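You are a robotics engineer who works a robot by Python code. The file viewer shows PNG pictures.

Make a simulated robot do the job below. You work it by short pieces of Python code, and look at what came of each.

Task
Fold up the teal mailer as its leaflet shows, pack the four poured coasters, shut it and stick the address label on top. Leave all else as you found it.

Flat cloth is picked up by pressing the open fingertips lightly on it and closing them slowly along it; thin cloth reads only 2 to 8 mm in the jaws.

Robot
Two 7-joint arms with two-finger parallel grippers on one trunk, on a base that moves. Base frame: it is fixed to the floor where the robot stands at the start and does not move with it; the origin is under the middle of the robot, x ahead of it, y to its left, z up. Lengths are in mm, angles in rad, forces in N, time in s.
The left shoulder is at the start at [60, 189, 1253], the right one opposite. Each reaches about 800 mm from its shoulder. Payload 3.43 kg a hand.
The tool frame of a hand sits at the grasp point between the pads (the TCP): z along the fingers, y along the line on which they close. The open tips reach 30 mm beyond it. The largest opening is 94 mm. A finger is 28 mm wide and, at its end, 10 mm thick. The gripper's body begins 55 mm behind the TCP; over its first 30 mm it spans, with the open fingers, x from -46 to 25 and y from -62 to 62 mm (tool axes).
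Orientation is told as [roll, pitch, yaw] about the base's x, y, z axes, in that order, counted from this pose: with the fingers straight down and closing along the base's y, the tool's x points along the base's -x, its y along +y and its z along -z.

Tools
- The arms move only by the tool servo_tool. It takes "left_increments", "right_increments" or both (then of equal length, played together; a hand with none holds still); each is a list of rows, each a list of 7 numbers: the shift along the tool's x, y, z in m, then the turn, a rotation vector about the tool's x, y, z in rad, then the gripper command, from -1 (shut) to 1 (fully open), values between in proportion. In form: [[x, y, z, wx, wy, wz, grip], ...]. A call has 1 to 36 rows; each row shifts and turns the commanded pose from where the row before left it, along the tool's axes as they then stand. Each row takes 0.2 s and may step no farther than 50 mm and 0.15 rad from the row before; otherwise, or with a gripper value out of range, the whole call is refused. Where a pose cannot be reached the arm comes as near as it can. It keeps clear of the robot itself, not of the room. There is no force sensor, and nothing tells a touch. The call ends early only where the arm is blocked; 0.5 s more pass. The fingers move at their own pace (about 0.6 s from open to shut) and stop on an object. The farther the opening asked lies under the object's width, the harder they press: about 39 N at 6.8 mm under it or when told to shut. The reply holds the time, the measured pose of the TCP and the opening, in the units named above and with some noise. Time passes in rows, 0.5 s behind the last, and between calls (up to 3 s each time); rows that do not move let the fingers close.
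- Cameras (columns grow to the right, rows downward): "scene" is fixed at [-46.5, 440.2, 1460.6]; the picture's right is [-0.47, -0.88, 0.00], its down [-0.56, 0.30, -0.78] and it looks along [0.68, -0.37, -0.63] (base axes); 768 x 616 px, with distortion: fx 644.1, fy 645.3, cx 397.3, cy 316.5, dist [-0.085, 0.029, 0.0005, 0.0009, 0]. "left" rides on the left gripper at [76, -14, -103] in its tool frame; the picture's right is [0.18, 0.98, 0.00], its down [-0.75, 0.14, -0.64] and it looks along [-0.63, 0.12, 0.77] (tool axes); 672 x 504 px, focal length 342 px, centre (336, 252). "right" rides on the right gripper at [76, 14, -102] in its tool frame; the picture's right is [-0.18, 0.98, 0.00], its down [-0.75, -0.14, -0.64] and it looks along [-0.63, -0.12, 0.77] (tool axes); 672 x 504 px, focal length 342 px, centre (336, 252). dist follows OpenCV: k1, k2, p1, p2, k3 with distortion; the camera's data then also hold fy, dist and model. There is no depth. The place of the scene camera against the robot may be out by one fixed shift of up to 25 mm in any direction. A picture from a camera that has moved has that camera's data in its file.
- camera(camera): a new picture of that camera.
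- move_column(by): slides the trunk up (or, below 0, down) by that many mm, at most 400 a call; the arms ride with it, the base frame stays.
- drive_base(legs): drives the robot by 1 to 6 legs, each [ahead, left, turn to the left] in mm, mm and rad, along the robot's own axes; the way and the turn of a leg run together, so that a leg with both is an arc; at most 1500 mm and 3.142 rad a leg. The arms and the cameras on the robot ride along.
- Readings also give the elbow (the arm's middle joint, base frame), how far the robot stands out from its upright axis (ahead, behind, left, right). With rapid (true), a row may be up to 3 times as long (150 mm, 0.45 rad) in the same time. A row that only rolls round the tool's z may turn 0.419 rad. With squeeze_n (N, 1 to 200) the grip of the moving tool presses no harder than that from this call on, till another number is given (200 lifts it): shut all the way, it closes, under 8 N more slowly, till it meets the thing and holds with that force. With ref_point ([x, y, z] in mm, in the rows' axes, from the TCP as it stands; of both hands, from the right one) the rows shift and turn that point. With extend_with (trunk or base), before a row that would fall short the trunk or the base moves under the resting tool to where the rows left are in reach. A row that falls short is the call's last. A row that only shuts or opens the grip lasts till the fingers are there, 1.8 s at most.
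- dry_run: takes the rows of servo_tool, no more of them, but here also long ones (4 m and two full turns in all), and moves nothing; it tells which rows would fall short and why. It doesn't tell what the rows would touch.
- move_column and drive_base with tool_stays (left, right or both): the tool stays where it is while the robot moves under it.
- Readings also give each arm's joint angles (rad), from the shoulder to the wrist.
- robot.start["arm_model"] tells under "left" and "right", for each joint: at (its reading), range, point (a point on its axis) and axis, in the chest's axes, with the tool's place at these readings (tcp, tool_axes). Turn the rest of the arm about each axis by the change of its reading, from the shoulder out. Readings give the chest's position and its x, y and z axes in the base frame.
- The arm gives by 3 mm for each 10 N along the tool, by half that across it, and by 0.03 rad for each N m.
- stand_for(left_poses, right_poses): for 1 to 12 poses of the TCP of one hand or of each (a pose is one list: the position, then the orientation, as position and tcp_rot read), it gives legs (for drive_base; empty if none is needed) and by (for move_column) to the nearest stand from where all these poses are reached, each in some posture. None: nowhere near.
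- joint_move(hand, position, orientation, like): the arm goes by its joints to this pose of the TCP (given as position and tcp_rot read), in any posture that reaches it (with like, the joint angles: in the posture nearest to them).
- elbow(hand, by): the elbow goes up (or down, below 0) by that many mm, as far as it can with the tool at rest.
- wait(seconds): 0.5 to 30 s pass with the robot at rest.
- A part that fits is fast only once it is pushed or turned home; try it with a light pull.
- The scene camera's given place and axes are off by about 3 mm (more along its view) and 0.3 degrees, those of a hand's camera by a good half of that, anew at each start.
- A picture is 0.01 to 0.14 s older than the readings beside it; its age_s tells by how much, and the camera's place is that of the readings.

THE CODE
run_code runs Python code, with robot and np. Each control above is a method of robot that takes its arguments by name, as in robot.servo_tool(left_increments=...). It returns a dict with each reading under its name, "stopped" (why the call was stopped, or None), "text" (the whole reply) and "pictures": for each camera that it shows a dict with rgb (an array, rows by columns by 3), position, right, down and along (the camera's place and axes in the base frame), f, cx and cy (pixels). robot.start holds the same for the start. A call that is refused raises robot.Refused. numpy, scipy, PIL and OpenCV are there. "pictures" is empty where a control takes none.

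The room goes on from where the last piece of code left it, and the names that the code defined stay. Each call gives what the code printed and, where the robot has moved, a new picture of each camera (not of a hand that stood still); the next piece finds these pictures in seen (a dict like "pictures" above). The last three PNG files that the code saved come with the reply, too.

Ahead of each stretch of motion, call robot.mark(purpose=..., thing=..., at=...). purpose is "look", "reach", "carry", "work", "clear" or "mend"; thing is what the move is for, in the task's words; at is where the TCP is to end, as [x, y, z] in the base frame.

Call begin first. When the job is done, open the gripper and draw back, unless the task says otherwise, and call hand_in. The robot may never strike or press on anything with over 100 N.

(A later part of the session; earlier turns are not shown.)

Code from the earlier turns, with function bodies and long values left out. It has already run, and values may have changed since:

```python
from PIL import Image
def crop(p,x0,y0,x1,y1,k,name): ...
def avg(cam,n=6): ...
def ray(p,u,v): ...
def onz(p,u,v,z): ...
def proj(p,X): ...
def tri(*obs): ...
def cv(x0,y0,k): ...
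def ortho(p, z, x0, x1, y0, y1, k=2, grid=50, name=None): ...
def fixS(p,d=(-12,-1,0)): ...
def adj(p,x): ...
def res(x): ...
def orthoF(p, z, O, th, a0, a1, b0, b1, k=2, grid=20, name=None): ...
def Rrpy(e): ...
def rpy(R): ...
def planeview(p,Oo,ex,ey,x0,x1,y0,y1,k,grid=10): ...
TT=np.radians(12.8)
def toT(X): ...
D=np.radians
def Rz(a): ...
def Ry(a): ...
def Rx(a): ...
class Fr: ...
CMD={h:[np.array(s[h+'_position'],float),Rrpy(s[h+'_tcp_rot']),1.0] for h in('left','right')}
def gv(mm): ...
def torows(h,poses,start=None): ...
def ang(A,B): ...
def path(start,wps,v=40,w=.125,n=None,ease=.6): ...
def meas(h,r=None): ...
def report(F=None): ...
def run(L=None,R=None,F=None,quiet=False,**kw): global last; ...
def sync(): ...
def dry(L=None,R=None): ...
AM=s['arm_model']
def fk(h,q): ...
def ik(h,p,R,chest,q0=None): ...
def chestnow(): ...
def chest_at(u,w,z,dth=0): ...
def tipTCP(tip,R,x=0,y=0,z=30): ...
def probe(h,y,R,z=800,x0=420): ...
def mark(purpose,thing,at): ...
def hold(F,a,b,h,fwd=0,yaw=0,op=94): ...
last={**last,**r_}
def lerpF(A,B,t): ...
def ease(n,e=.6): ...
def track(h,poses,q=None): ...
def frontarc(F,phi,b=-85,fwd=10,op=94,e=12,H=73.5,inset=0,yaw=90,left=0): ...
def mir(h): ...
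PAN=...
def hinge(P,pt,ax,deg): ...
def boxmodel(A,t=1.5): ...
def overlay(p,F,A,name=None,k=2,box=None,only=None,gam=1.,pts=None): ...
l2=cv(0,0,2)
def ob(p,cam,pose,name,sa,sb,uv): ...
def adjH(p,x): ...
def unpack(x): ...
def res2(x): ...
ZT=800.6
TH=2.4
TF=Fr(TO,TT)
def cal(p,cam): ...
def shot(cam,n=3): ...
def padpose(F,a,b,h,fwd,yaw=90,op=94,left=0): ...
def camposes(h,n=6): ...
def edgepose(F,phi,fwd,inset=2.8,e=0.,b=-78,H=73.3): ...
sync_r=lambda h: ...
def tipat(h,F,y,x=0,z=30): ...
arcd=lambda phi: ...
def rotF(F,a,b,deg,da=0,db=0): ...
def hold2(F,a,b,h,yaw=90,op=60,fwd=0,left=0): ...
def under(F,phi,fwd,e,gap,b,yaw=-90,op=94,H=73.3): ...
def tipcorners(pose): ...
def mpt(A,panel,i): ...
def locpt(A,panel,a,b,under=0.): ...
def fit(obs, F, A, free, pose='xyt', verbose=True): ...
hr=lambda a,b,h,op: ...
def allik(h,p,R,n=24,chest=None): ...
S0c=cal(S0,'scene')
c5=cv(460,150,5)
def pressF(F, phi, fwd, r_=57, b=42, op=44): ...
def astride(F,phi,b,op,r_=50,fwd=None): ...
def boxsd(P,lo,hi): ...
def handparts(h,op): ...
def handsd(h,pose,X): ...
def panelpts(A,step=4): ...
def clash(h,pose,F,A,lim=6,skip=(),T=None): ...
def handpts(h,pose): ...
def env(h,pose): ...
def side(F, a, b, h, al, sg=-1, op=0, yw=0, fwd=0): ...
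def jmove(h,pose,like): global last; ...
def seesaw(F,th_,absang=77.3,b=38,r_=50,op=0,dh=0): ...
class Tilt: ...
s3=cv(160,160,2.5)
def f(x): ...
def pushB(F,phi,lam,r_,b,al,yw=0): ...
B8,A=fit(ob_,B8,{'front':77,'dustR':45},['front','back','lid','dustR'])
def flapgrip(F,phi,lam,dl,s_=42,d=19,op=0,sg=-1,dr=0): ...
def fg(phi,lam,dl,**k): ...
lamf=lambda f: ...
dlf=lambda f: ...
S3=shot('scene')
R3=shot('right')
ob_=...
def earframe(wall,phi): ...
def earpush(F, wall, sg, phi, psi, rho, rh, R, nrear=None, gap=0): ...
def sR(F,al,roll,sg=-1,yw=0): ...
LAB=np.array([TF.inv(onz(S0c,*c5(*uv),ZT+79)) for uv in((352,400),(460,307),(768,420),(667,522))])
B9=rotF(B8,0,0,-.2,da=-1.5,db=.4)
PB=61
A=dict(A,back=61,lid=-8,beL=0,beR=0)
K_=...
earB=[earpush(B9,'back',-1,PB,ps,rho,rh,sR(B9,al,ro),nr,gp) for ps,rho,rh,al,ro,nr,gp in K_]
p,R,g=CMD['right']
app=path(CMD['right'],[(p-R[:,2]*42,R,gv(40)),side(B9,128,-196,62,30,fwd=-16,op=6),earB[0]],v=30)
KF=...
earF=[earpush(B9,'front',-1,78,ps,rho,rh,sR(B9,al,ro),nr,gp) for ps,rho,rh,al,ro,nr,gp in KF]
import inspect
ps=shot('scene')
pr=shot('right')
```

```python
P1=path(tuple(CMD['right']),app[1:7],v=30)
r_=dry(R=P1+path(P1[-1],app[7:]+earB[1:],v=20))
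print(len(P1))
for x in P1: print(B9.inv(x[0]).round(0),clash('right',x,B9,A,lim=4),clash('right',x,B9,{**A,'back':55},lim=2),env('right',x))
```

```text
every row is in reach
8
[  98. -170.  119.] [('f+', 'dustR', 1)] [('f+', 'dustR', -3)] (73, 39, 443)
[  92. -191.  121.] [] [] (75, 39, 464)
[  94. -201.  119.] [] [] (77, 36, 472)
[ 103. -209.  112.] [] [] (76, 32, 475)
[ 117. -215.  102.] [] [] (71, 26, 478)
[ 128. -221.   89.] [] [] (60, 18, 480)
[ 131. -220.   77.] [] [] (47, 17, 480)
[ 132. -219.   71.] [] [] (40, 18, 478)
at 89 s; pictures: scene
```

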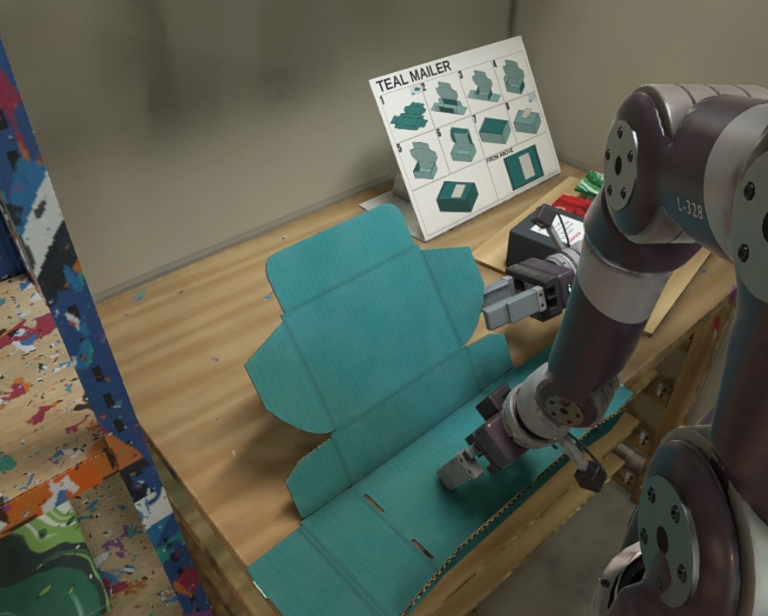

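```python
mark('reach','teal mailer: right rear ear',app[-1][0])
run(R=P1,F=B9)
ps=shot('scene');pr=shot('right')
overlay(ps,B9,A,'a.png',k=2.5,box=(160,160,640,616))
overlay(pr,B9,A,'b.png',k=2)
```

```text
left at [-10.5 -19.9  34.7] err [-0.1  2.   8.6] rot err mrad [-0.1 -3.3  5.6] open 92.6 q [-0.68, 0.14, 1.52, 1.31, -2.19, 0.38, 2.85]
right at [ 131.8 -217.9   70.4] err [ 0.3  0.9 -0.1] rot err mrad [5.  1.5 0.3] open 4.4 q [0.31, 1.18, 0.83, 0.29, -2.28, -1.54, -2.11]
at 92 s; pictures: scene, right, a.png, b.png
```

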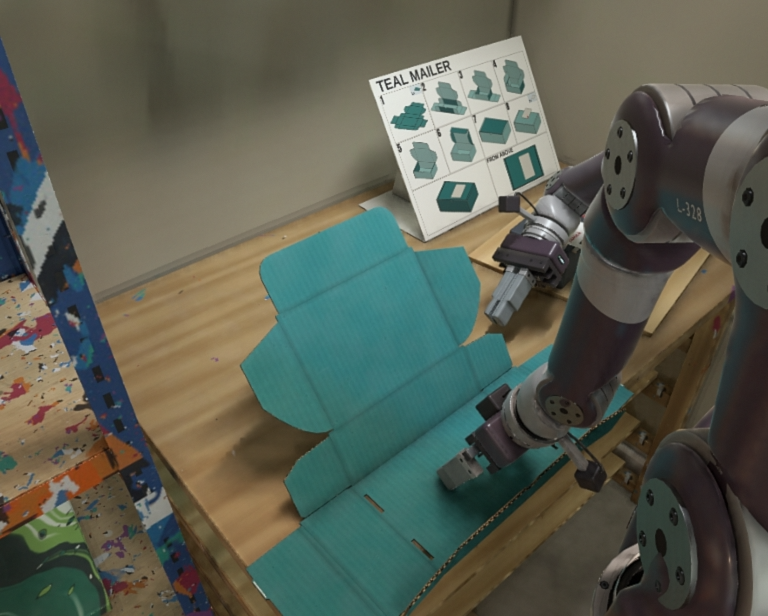

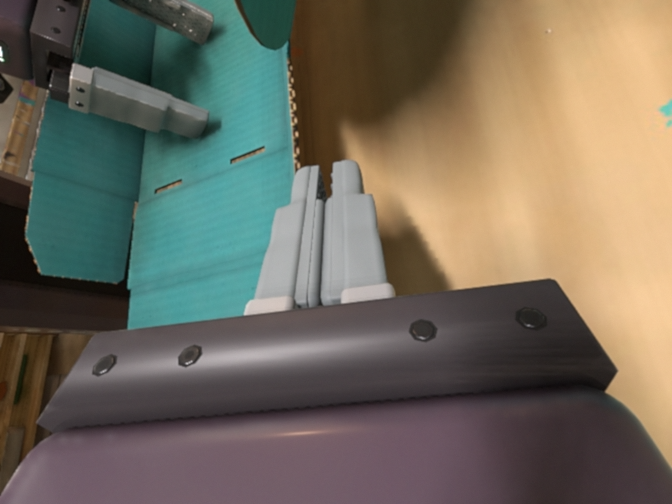

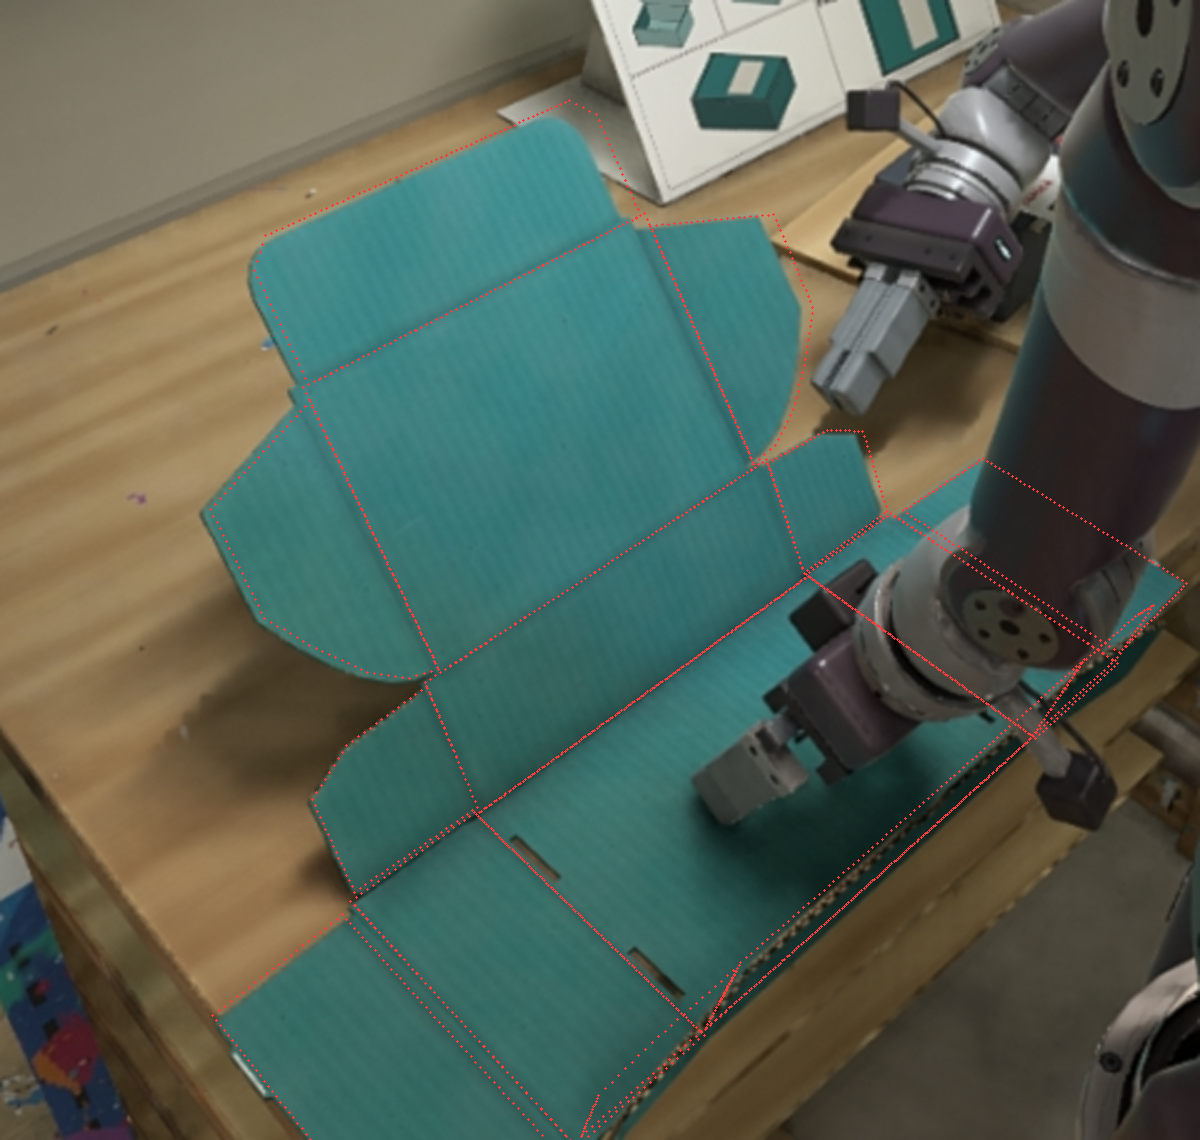

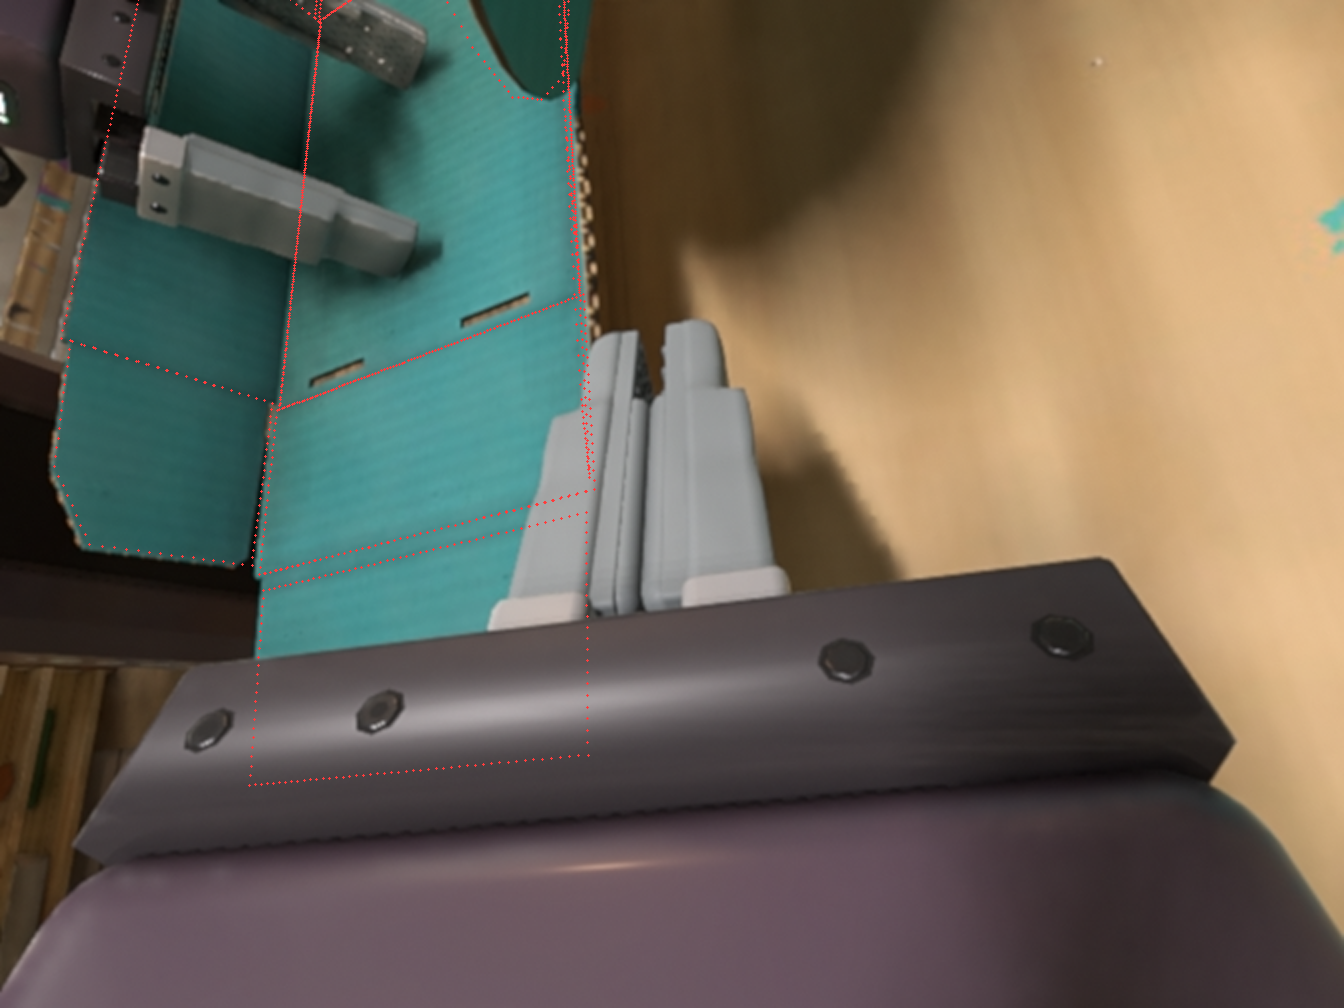

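```python
A.update(back=59,lid=-9,dustR=22)
P2=path(tuple(CMD['right']),app[7:]+earB[1:5],v=17)
print(len(P2))
for x in P2[:5]: print(B9.inv(x[0]).round(0),clash('right',x,B9,A,lim=4),env('right',x))
mark('work','teal mailer: fold right rear ear in',earB[-1][0])
run(R=P2,F=B9)
ps=shot('scene');pr=shot('right')
A1={**A,'back':72,'beR':90}
overlay(ps,B9,A1,'a.png',k=2.5,box=(160,160,640,616))
overlay(pr,B9,A1,'b.png',k=2)
```

```text
8
[ 131. -214.   67.] [] (36, 19, 474)
[ 129. -204.   59.] [] (28, 23, 465)
[ 126. -189.   49.] [] (17, 29, 452)
[ 117. -187.   48.] [('f-', 'beR', -2), ('F-', 'beR', 1)] (16, 30, 450)
[ 102. -187.   54.] [] (20, 26, 451)
left at [-10.5 -19.9  34.7] err [-0.1  2.   8.6] rot err mrad [-0.1 -3.3  5.6] open 92.6 q [-0.68, 0.14, 1.52, 1.31, -2.19, 0.38, 2.85]
right at [  90.4 -153.3   57.1] err [0.7 1.2 1.5] rot err mrad [-1.1 -2.7  0.1] open 69.0 q [0.24, 1.02, 1.13, 0.39, -2.08, -1.44, -2.33]
at 94 s; pictures: scene, right, a.png, b.png
```

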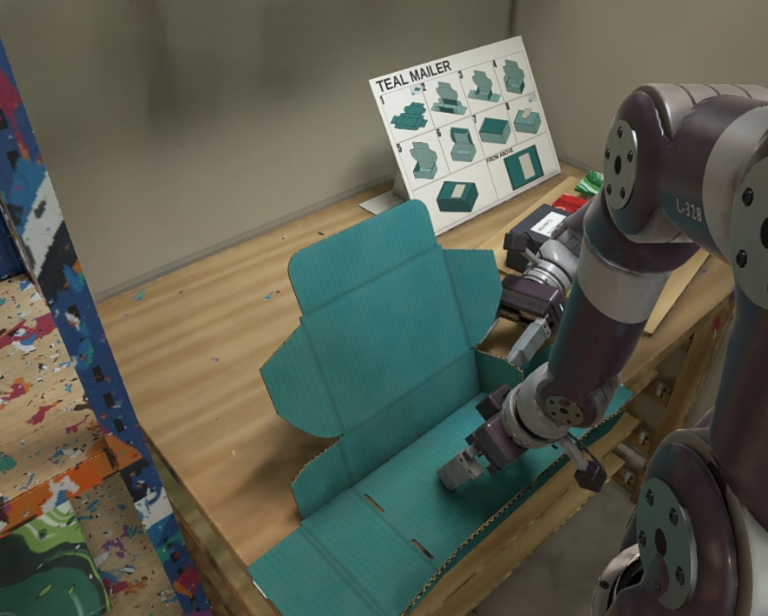

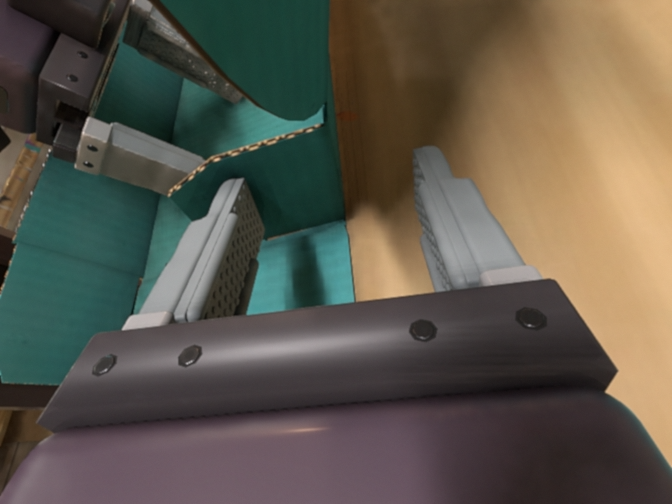

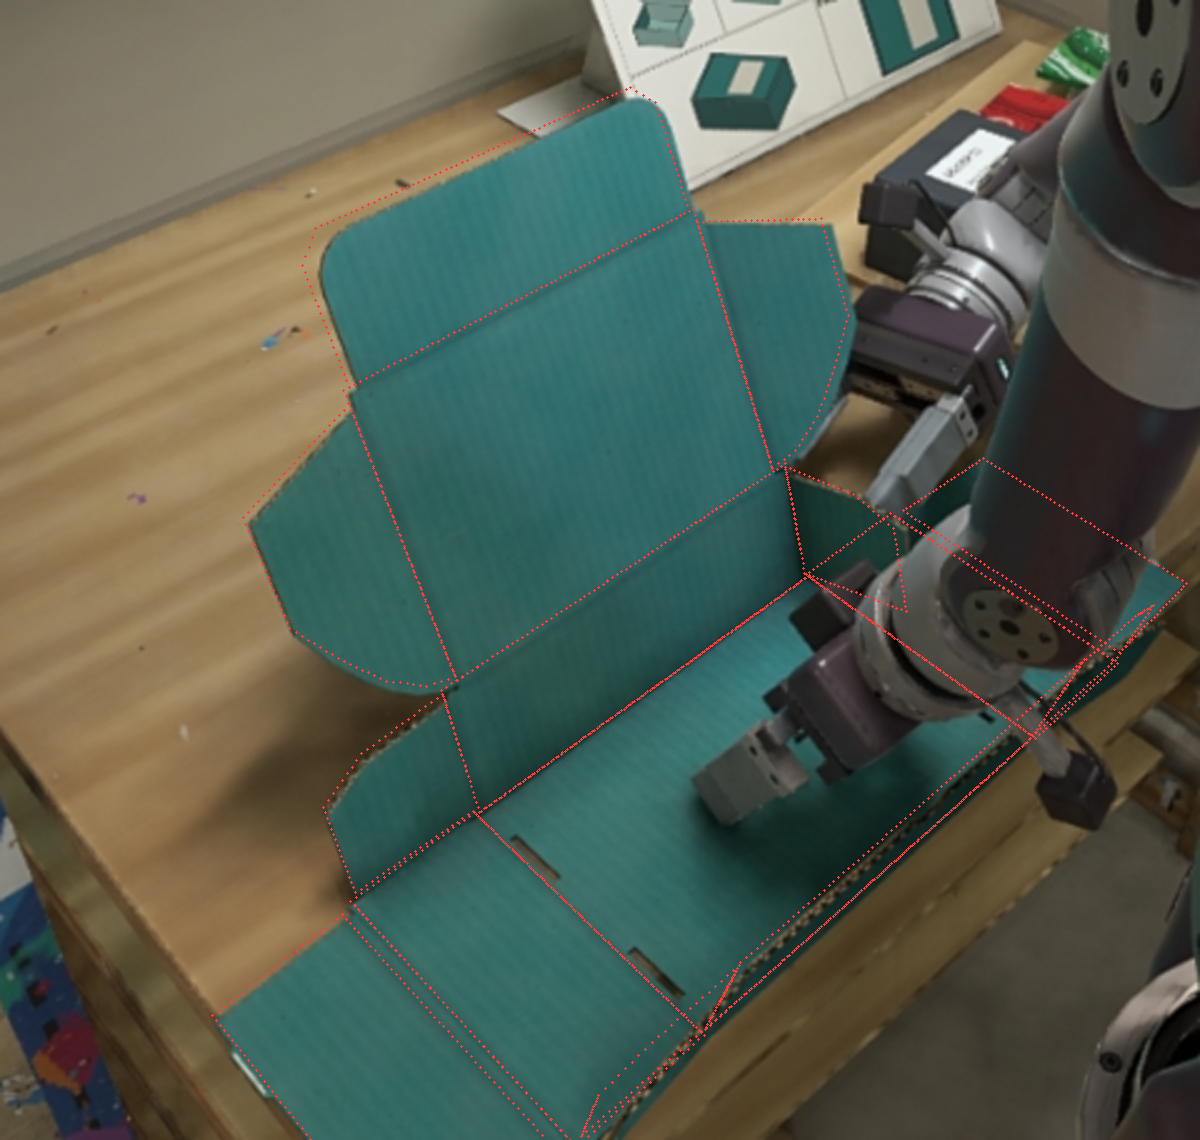

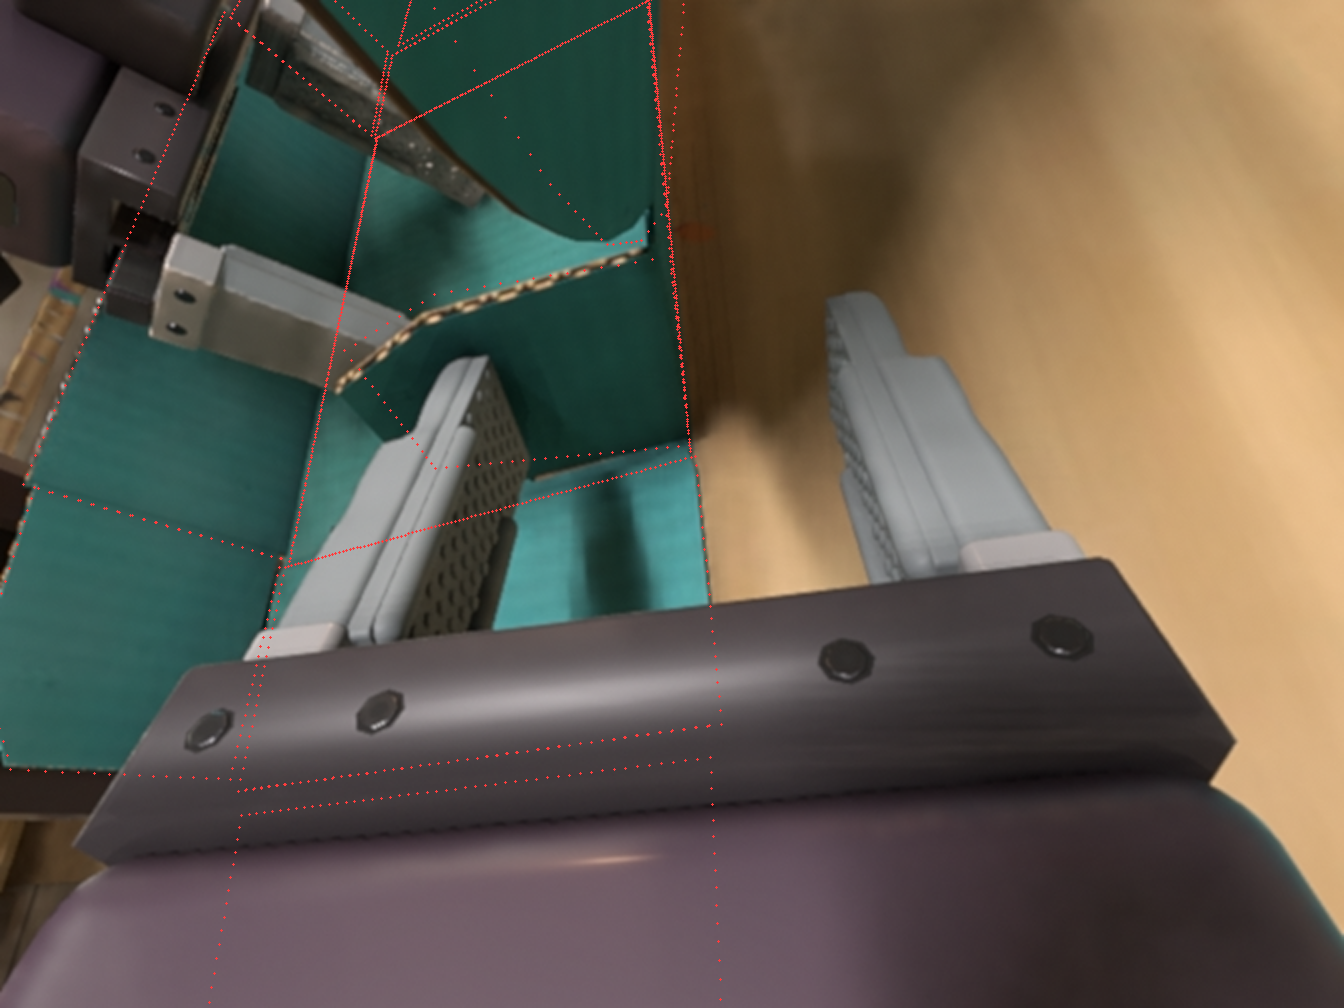

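```python
Lm=(*meas('left'),CMD['left'][2])
for psi in (90,100,110,120,130,140,150):
    print(psi,clash('left',Lm,B9,{**A,'back':74,'beR':psi},lim=15,skip=('floor',)))
P3=path(tuple(CMD['right']),earB[5:],v=14)
for x,psi in zip(P3,np.linspace(90,152,len(P3))): print(B9.inv(x[0]).round(0),round((x[2]+1)*47),clash('right',x,B9,{**A,'back':74,'beR':psi},lim=4),env('right',x))
```

```text
90 []
100 []
110 [('f-', 'beR', 14)]
120 [('f-', 'beR', 6)]
130 [('f-', 'beR', 10)]
140 []
150 []
[  89. -149.   55.] 68 [('f-', 'beR', 1)] (21, 17, 413)
[  88. -136.   54.] 64 [('f-', 'beR', -1)] (20, 13, 400)
[  87. -123.   51.] 54 [('f-', 'beR', -4)] (18, 8, 389)
[  87. -110.   48.] 36 [('f-', 'beR', -5), ('cam', 'dustR', 3)] (12, 5, 380)
[  87. -105.   46.] 25 [('f-', 'beR', -5)] (10, 10, 377)
at 94 s; pictures: none, as the robot has not moved
```

```python
run(R=P3+[P3[-1]],F=B9,squeeze_n=12)
ps=shot('scene');pr=shot('right')
A1={**A,'back':74,'beR':148}
overlay(ps,B9,A1,'a.png',k=2.5,box=(160,160,640,616))
overlay(pr,B9,A1,'b.png',k=2)
```

```text
left at [-10.5 -19.9  34.7] err [-0.1  2.   8.6] rot err mrad [-0.1 -3.3  5.6] open 92.6 q [-0.68, 0.14, 1.52, 1.31, -2.19, 0.38, 2.85]
right at [  86.  -104.9   46.7] err [-1.2 -0.4  0.9] rot err mrad [4.5 0.9 6.4] open 45.6 q [0.15, 1.15, 1.07, 0.37, -1.93, -1.48, -2.28]
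at 96 s; pictures: scene, right, a.png, b.png
```

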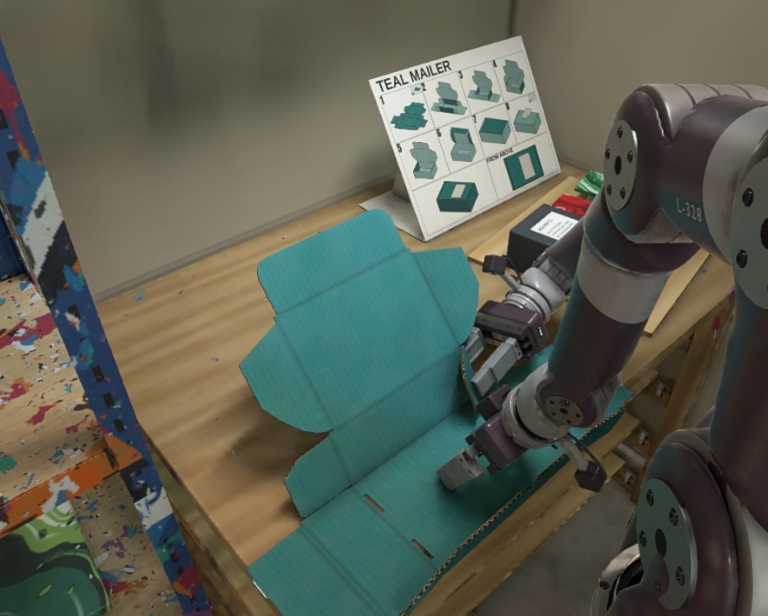

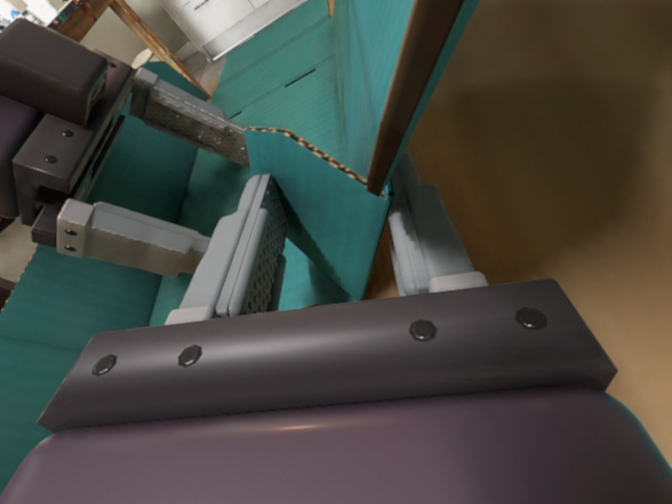

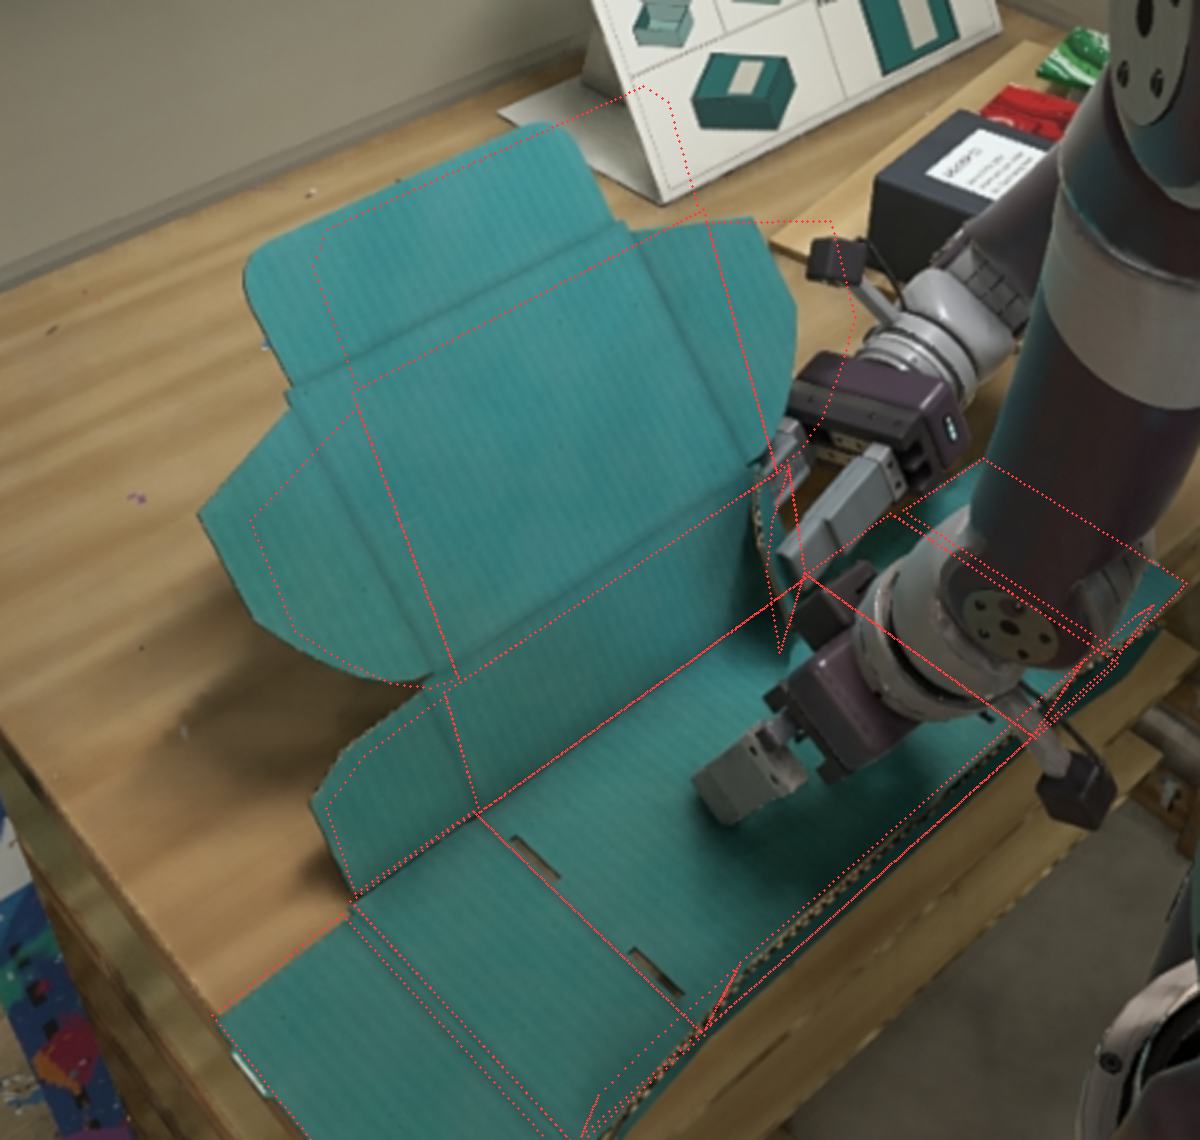

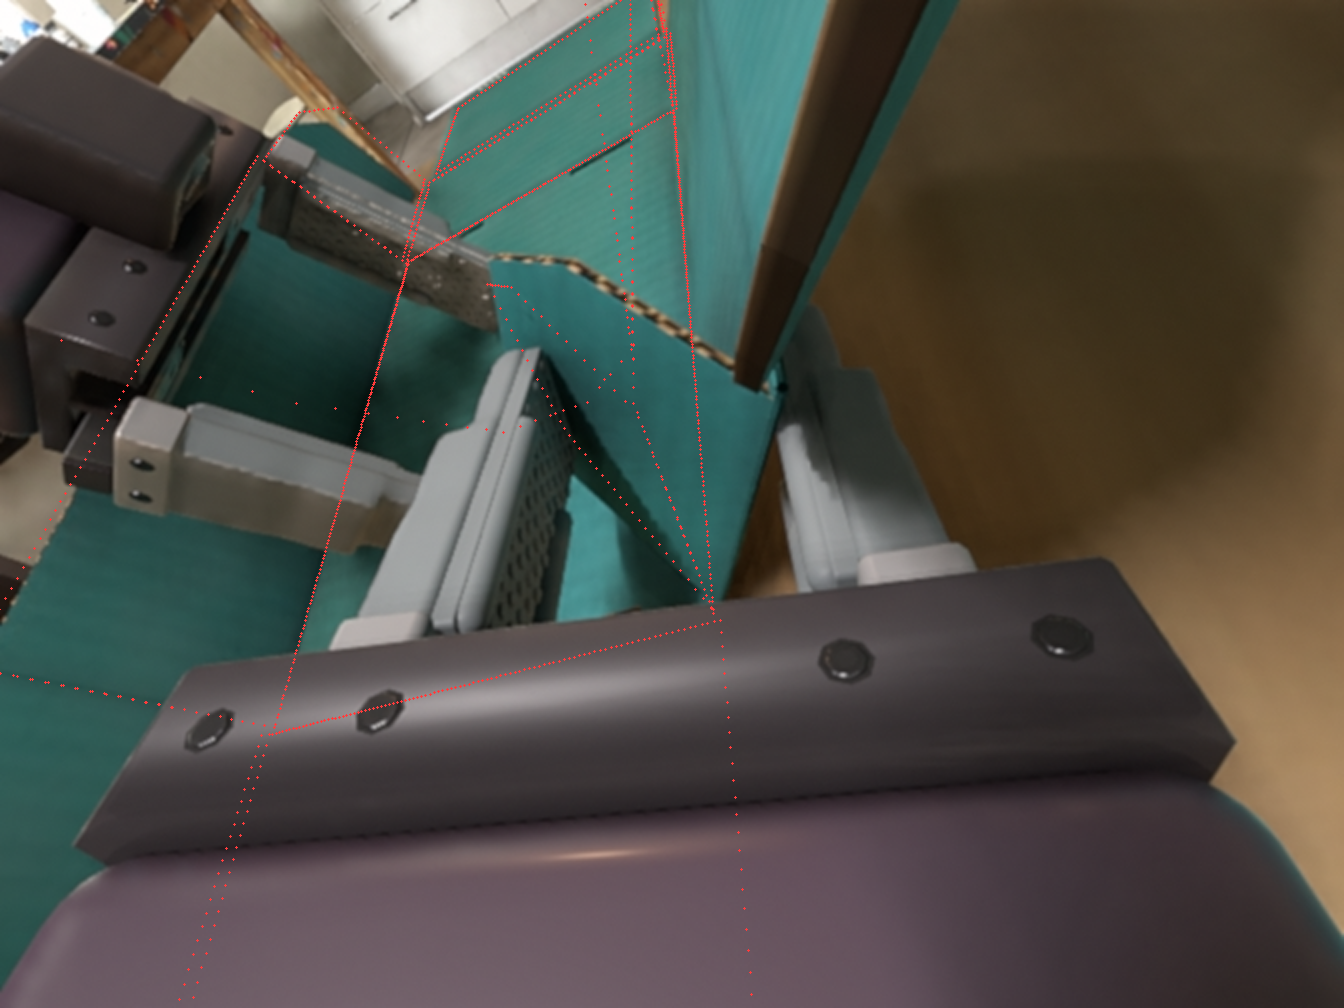

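```python
c=robot.camera(camera='right');print(c['text'][:900])
F_,A1=fit([(pr,'beR',144,-163,l2(572,265)),(pr,'beR',131,-188,l2(492,258)),(pr,'beR',147,-116,l2(772,388))],B9,{**A,'back':58,'beR':130},['back','beR'],pose='none')
```

```text
taken
shift [ 0.  0. -0.] rot [0. 0. 0.] {'back': np.float64(57.8), 'beR': np.float64(137.9)} res [-2.2 -1.6  0.2 -0.7  0.3  6.8]
at 96 s; pictures: none, as the robot has not moved
```

```python
for h in ('left','right'): print(h,np.round(AM[h]['range'],2).tolist())
def lean(F,tip,left=0,fwd=0,yaw=0,op=0,y=0,x=0):
    R=F.rot(yaw,fwd,left);return (tipTCP(F.p(*tip),R,x=x,y=y),R,gv(op))
for left in (40,-40):
    print(left,(B9.R.T@B9.rot(0,0,left))[:,2].round(2))
print('fwd',(B9.R.T@B9.rot(0,20,0))[:,2].round(2))
```

```text
left [[-2.25, 2.25], [-0.31, 2.71], [-0.45, 1.66], [0.03, 2.57], [-2.86, 2.86], [-2.01, 0.96], [-3.0, 3.0]]
right [[-2.25, 2.25], [-0.31, 2.71], [-0.45, 1.66], [0.03, 2.57], [-2.86, 2.86], [-2.01, 0.96], [-3.0, 3.0]]
(s, yaw=0, fwd=0, left=0)
40 [-0.   0.6 -0.8]
-40 [ 0.  -0.6 -0.8]
fwd [ 0.3  0.  -0.9]
at 96 s; pictures: none, as the robot has not moved
```

```python
print('RIGHT')
for nm,tip,left,fwd,yaw in [('earF0',(-105,-165,25),30,0,0),('earF1',(-35,-122,25),30,0,0),('earF2',(-35,-80,25),30,0,0),('hold',(0,-50,0),0,0,0),('hold',(0,-50,0),15,0,0),('corner',(-70,-262,-10),40,0,0),('corner',(-70,-262,-10),50,15,0),('corner',(-70,-262,-10),60,20,0),('mid',(-30,-200,90),45,0,0),('top',(0,-125,125),40,0,0),('over',(0,-70,80),25,0,0),('end',(0,-115,20),0,0,0),('end',(0,-115,20),0,15,0)]:
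    x=lean(B9,tip,left,fwd,yaw);print(nm,left,fwd,allik('right',x[0],x[1],10),env('right',x))
print('LEFT')
for nm,tip,left,fwd,yaw in [('earF0',(-105,165,25),-30,0,0),('earF2',(-35,80,25),-30,0,0),('earB0',(118,165,28),-50,0,0),('earB0',(118,165,28),-45,-10,0),('earB2',(50,75,40),-35,0,0),('earpinch',(20,116,0),0,28,0),('corner',(-70,262,-10),-40,0,0),('corner',(-70,262,-10),-50,15,0),('top',(0,125,125),-40,0,0),('end',(0,115,20),0,0,0)]:
    x=lean(B9,tip,left,fwd,yaw);print(nm,left,fwd,allik('left',x[0],x[1],10),env('left',x))
for al,roll in [(25,10),(25,0),(35,10),(45,10),(35,-15)]:
    x=side(B9,65,78,12,al,1,30,fwd=roll);print('side',al,roll,allik('left',x[0],x[1],10),env('left',x))
```

```text
RIGHT
earF0 30 0 [[0.25, 0.83, 0.41, 2.24, 1.89, 0.53, -2.24], [0.25, 0.85, 0.38, 2.26, -1.24, -0.54, 0.88]] (257, 214, 542)
earF1 30 0 [[0.03, 0.45, 1.01, 1.62, 1.39, 0.54, -1.43], [0.03, 0.86, 0.32, 2.08, -1.44, -0.53, 1.35]] (20, 195, 467)
earF2 30 0 [[-0.12, 0.22, 1.38, 1.33, 1.29, 0.55, -1.14], [-0.11, 0.5, 0.92, 1.68, -1.56, -0.53, 1.66]] (20, 223, 432)
hold 0 0 [[-0.52, 0.9, 0.28, 1.8, 0.04, 0.17, 0.46]] (0, 284, 342)
hold 15 0 [[-0.36, 0.82, 0.45, 1.78, -1.61, -0.25, 1.96], [-0.36, 0.76, 0.55, 1.71, 1.45, 0.25, -1.1]] (-2, 253, 366)
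corner 40 0 [[0.63, 1.09, 0.26, 1.88, -2.13, -0.65, 1.45], [0.63, 1.14, 0.17, 1.94, 1.03, 0.64, -1.71]] (3, 130, 611)
corner 50 15 [[0.83, 1.28, 0.12, 1.98, -1.89, -0.8, 1.07], [0.83, 1.08, 0.51, 1.74, 1.2, 0.82, -2.0]] (31, 159, 615)
corner 60 20 [[0.92, 1.22, 0.46, 1.66, -2.01, -0.99, 1.18]] (16, 167, 618)
mid 45 0 [[0.44, 0.78, 0.33, 1.97, 1.05, 0.82, -1.48], [0.44, 0.89, 0.12, 2.09, -2.07, -0.81, 1.63]] (82, 137, 538)
top 40 0 [[0.14, 0.51, 0.52, 1.9, -1.97, -0.76, 1.89], [0.14, 0.48, 0.57, 1.87, 1.16, 0.77, -1.23]] (118, 192, 458)
over 25 0 [[-0.19, 0.14, 1.2, 1.39, 0.96, 0.54, -0.7], [-0.19, 0.64, 0.35, 2.0, -1.75, -0.44, 1.95]] (75, 239, 397)
end 0 0 [[-0.35, 0.79, 0.32, 1.91, 0.05, 0.12, 0.28]] (20, 229, 396)
end 0 15 [[-0.42, 0.15, 1.35, 1.42, 1.45, -0.1, -1.06], [-0.42, 0.83, 0.26, 2.16, 0.28, -0.36, 0.13]] (16, 242, 413)
LEFT
earF0 -30 0 [[0.58, 0.67, 0.64, 2.04, 1.35, 0.44, -1.95], [0.58, 0.62, 0.71, 1.99, -1.84, -0.45, 1.24]] (99, 572, 290)
earF2 -30 0 [[0.18, 0.54, 0.85, 1.76, -1.73, -0.52, 1.58], [0.18, 0.68, 0.62, 1.91, 1.52, 0.51, -1.7]] (20, 468, 227)
earB0 -50 0 [[0.44, 1.31, 0.08, 1.29, -2.26, -1.12, 2.05]] (20, 525, 67)
earB0 -45 -10 [[0.38, 1.36, 0.04, 1.14, -2.47, -1.22, 2.27]] (19, 523, 22)
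earB2 -35 0 [[0.18, 0.88, 0.33, 1.76, -1.96, -0.66, 1.86], [0.18, 0.92, 0.25, 1.81, 1.19, 0.65, -1.3]] (34, 440, 141)
earpinch 0 28 [[-0.15, 0.68, 0.77, 1.97, 0.12, -0.75, 0.06]] (-6, 449, 256)
corner -40 0 [[0.85, 1.18, 0.11, 1.82, -2.43, -0.72, 1.62], [0.85, 1.02, 0.42, 1.62, 0.68, 0.75, -1.48]] (99, 654, 257)
corner -50 15 [[1.03, 1.22, 0.22, 1.74, -2.22, -0.87, 1.32], [1.03, 1.13, 0.4, 1.63, 0.91, 0.89, -1.8]] (99, 657, 283)
top -40 0 [[0.4, 0.64, 0.28, 2.01, 0.99, 0.79, -1.29], [0.4, 0.75, 0.09, 2.12, -2.13, -0.78, 1.83]] (118, 503, 185)
end 0 0 [[-0.1, 1.02, -0.13, 2.27, 0.85, -0.0, -0.72], [-0.1, 0.61, 0.61, 1.83, -0.03, 0.1, 0.16], [-0.1, 0.98, -0.06, 2.23, -1.38, 0.0, 1.5], [-0.1, 1.01, -0.12, 2.26, -2.18, 0.0, 2.31]] (20, 441, 231)
side 25 10 [[0.39, 0.98, 1.08, 0.73, -1.99, -1.26, -2.97]] (-4, 442, 132)
side 25 0 [[0.38, 1.17, 0.6, 1.11, -2.03, -1.23, -2.88]] (0, 442, 120)
side 35 10 [[0.34, 0.79, 1.15, 0.86, -1.98, -1.07, -2.97]] (-3, 440, 140)
side 45 10 [[0.28, 1.19, 0.05, 1.85, -1.71, -0.8, 2.97], [0.28, 0.65, 1.16, 1.02, -1.94, -0.87, -2.97], [0.28, 1.13, 0.19, 1.77, 1.42, 0.8, -0.15]] (-2, 438, 150)
side 35 -15 [[0.3, 1.22, 0.36, 1.25, -2.19, -1.15, -2.5]] (-5, 440, 80)
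at 96 s; pictures: none, as the robot has not moved
```

```python
ps=shot('scene',5);pr=shot('right',5)
A1={**A,'back':57.8,'beR':138,'lid':-10}
overlay(ps,B9,A1,'a.png',k=8,box=(430,320,530,440),gam=.7)
overlay(ps,B9,A1,'c.png',k=5,box=(380,400,640,616),gam=.7)
overlay(pr,B9,A1,'b.png',k=4,box=(180,80,440,320),gam=.7)
```

```text
at 96 s; pictures: a.png, c.png, b.png
```

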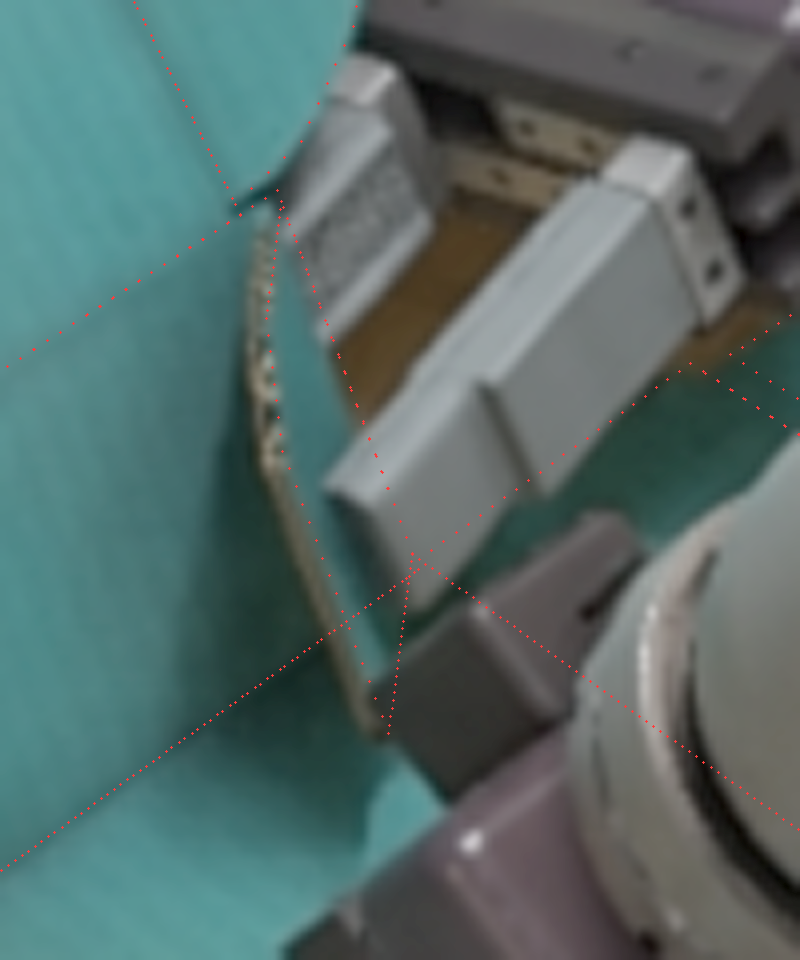

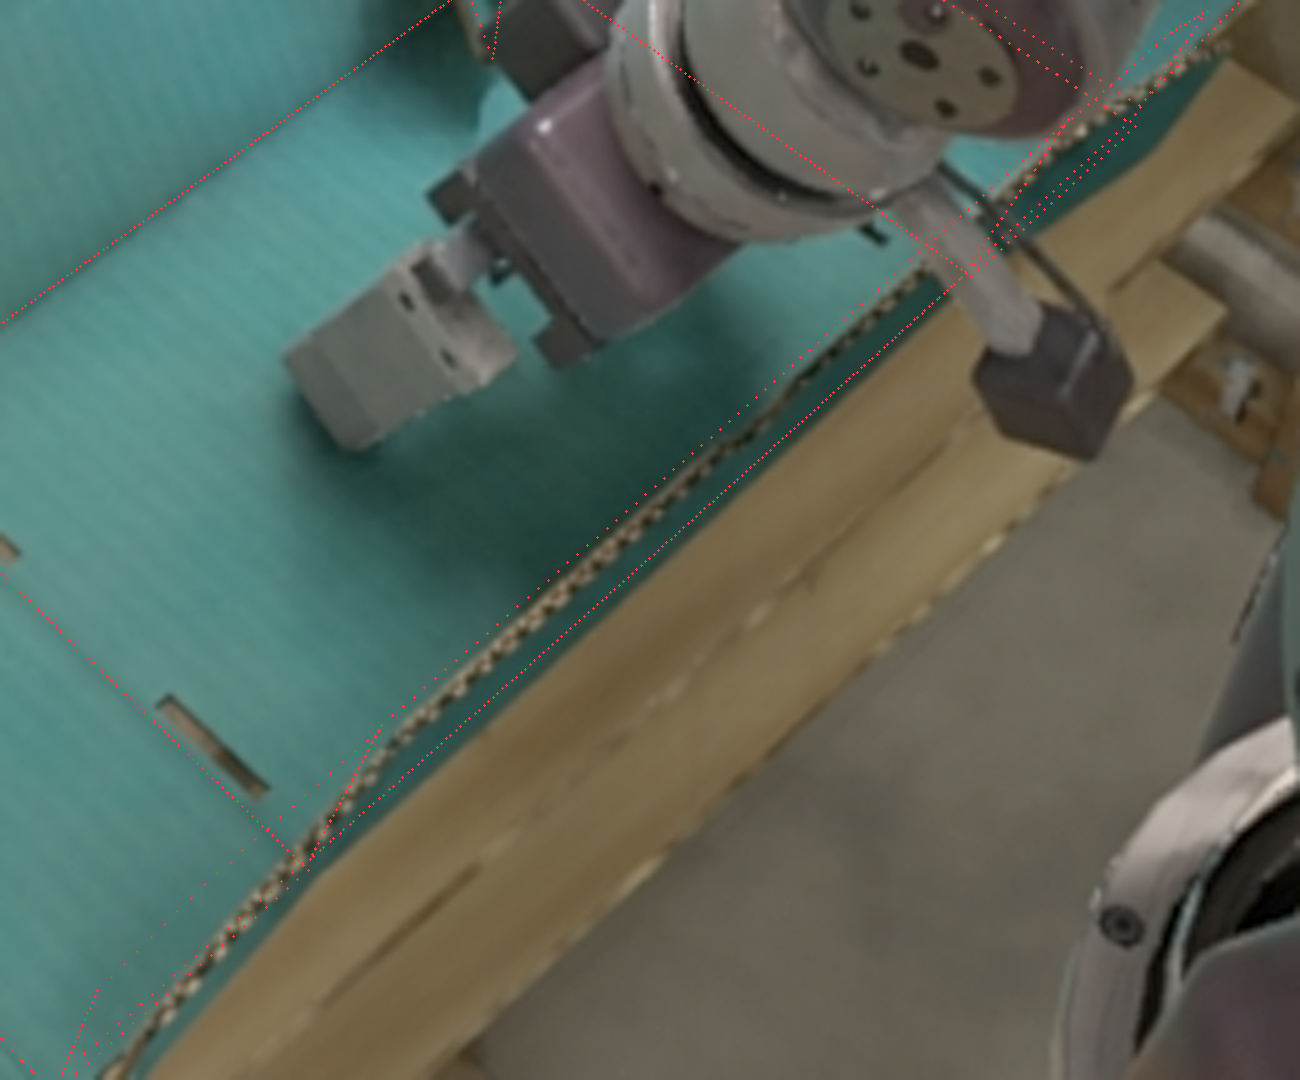

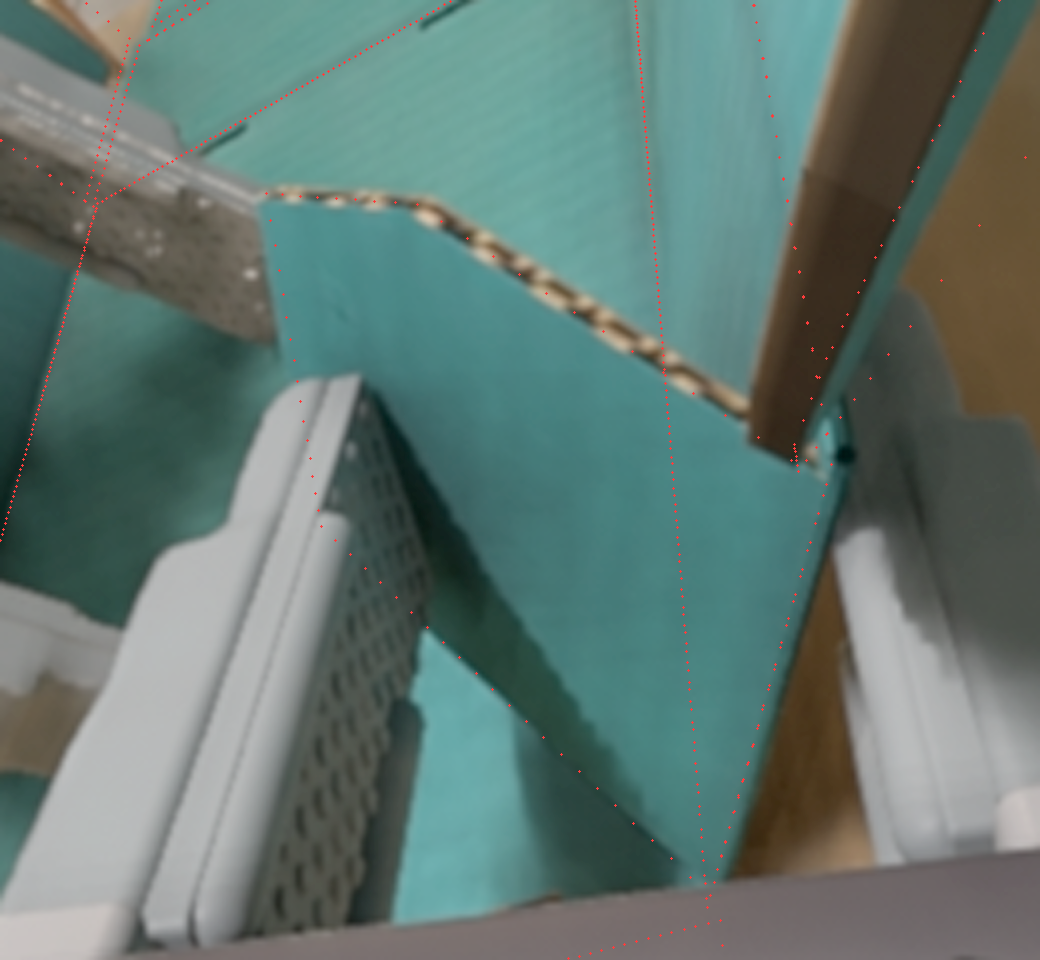

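```python
A.update(back=58,lid=-9,front=76,beR=70,feL=-6,feR=-6)
R0=tuple(CMD['right']);L0=tuple(CMD['left'])
R0=(R0[0],R0[1],gv(46))
rel=[(B9.p(88,-116,48),R0[1],gv(60)),(B9.p(88,-150,58),earB[4][1],gv(64)),(B9.p(80,-200,80),sR(B9,35,-8),gv(60))]
PR=path(R0,rel,v=28)
Lup=[(B9.p(-12,-18,55),L0[1],gv(88)),(B9.p(-22,15,125),B9.rot(0,22,0),gv(20))]
PL=[L0]*2+path(L0,Lup,v=30)
print(len(PR),len(PL))
for x in PR: print(B9.inv(x[0]).round(0),clash('right',x,B9,A,lim=4,skip=('beR',)),env('right',x))
for x in PL: print(B9.inv(x[0]).round(0),clash('left',x,B9,A,lim=4,skip=('floor',)))
print(track('left',PL).round(2))
dry(L=PL,R=PR)
LE0=lean(B9,(-112,172,95),-32,0,0,0)
print(allik('left',LE0[0],LE0[1],10))
```

```text
5 7
[  88. -115.   48.] [] (12, 0, 381)
[  89. -141.   55.] [] (21, 16, 405)
[  86. -166.   64.] [] (30, 35, 430)
[  82. -190.   75.] [] (41, 52, 455)
[  80. -200.   80.] [] (46, 58, 465)
[-10. -22.  26.] []
[-10. -22.  26.] []
[-11. -21.  37.] []
[-13. -16.  65.] []
[-16.  -6.  91.] []
[-20.   8. 116.] []
[-22.  15. 125.] []
[[-0.7  0.2  1.5  1.3 -2.2  0.4  2.8  0. ]
 [-0.7  0.2  1.5  1.3 -2.2  0.4  2.8  0. ]
 [-0.7  0.2  1.5  1.3 -2.1  0.4  2.8  0. ]
 [-0.7  0.1  1.4  1.5 -2.1  0.3  2.8  0. ]
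 [-0.6  0.1  1.3  1.6 -2.   0.3  2.7  0. ]
 [-0.6  0.   1.1  1.8 -2.   0.2  2.6  0. ]
 [-0.6  0.   1.1  1.8 -2.   0.2  2.5  0. ]]
every row is in reach
[[0.65, 0.7, 0.15, 2.42, -2.01, -0.49, 1.36], [0.65, 0.26, 0.84, 2.0, 0.88, 0.58, -1.49]]
at 96 s; pictures: scene
```

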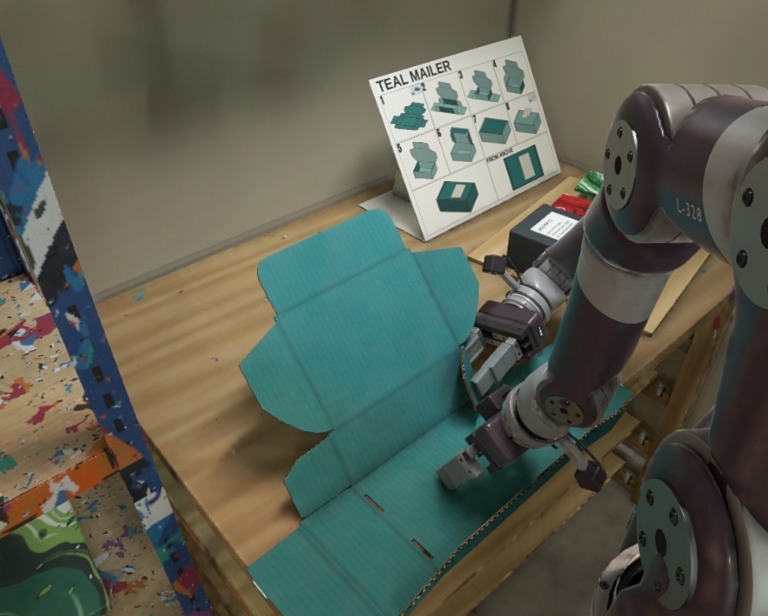

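```python
mark('work','teal mailer: hold right rear ear crease',CMD['right'][0])
r_=robot.wait(seconds=6);last={**last,**r_};print(last['right_opening'])
mark('clear','teal mailer: right rear ear',PR[-1][0])
PL=[L0]*3+path(L0,Lup,v=32)
PR=path(R0,rel,v=20)
print(len(PL),len(PR))
run(L=PL,R=PR,F=B9,squeeze_n=200)
ps=shot('scene');pr=shot('right');pl=shot('left')
overlay(ps,B9,A,'a.png',k=2.5,box=(160,160,640,616))
overlay(pr,B9,A,'b.png',k=2)
overlay(pl,B9,A,'c.png',k=2)
```

```text
25.3
8 7
left at [-22.5  16.6 125.5] err [-0.5  1.6  0.5] rot err mrad [1.9 5.  0.7] open 19.6 q [-0.55, -0.07, 1.16, 1.82, -1.99, 0.22, 2.53]
right at [  81.1 -198.8   80.2] err [1.1 1.2 0.2] rot err mrad [-0.8  1.8 -0.8] open 60.1 q [0.3, 0.73, 1.26, 0.5, -2.26, -1.32, -2.36]
at 104 s; pictures: scene, right, left, a.png, b.png, c.png
```

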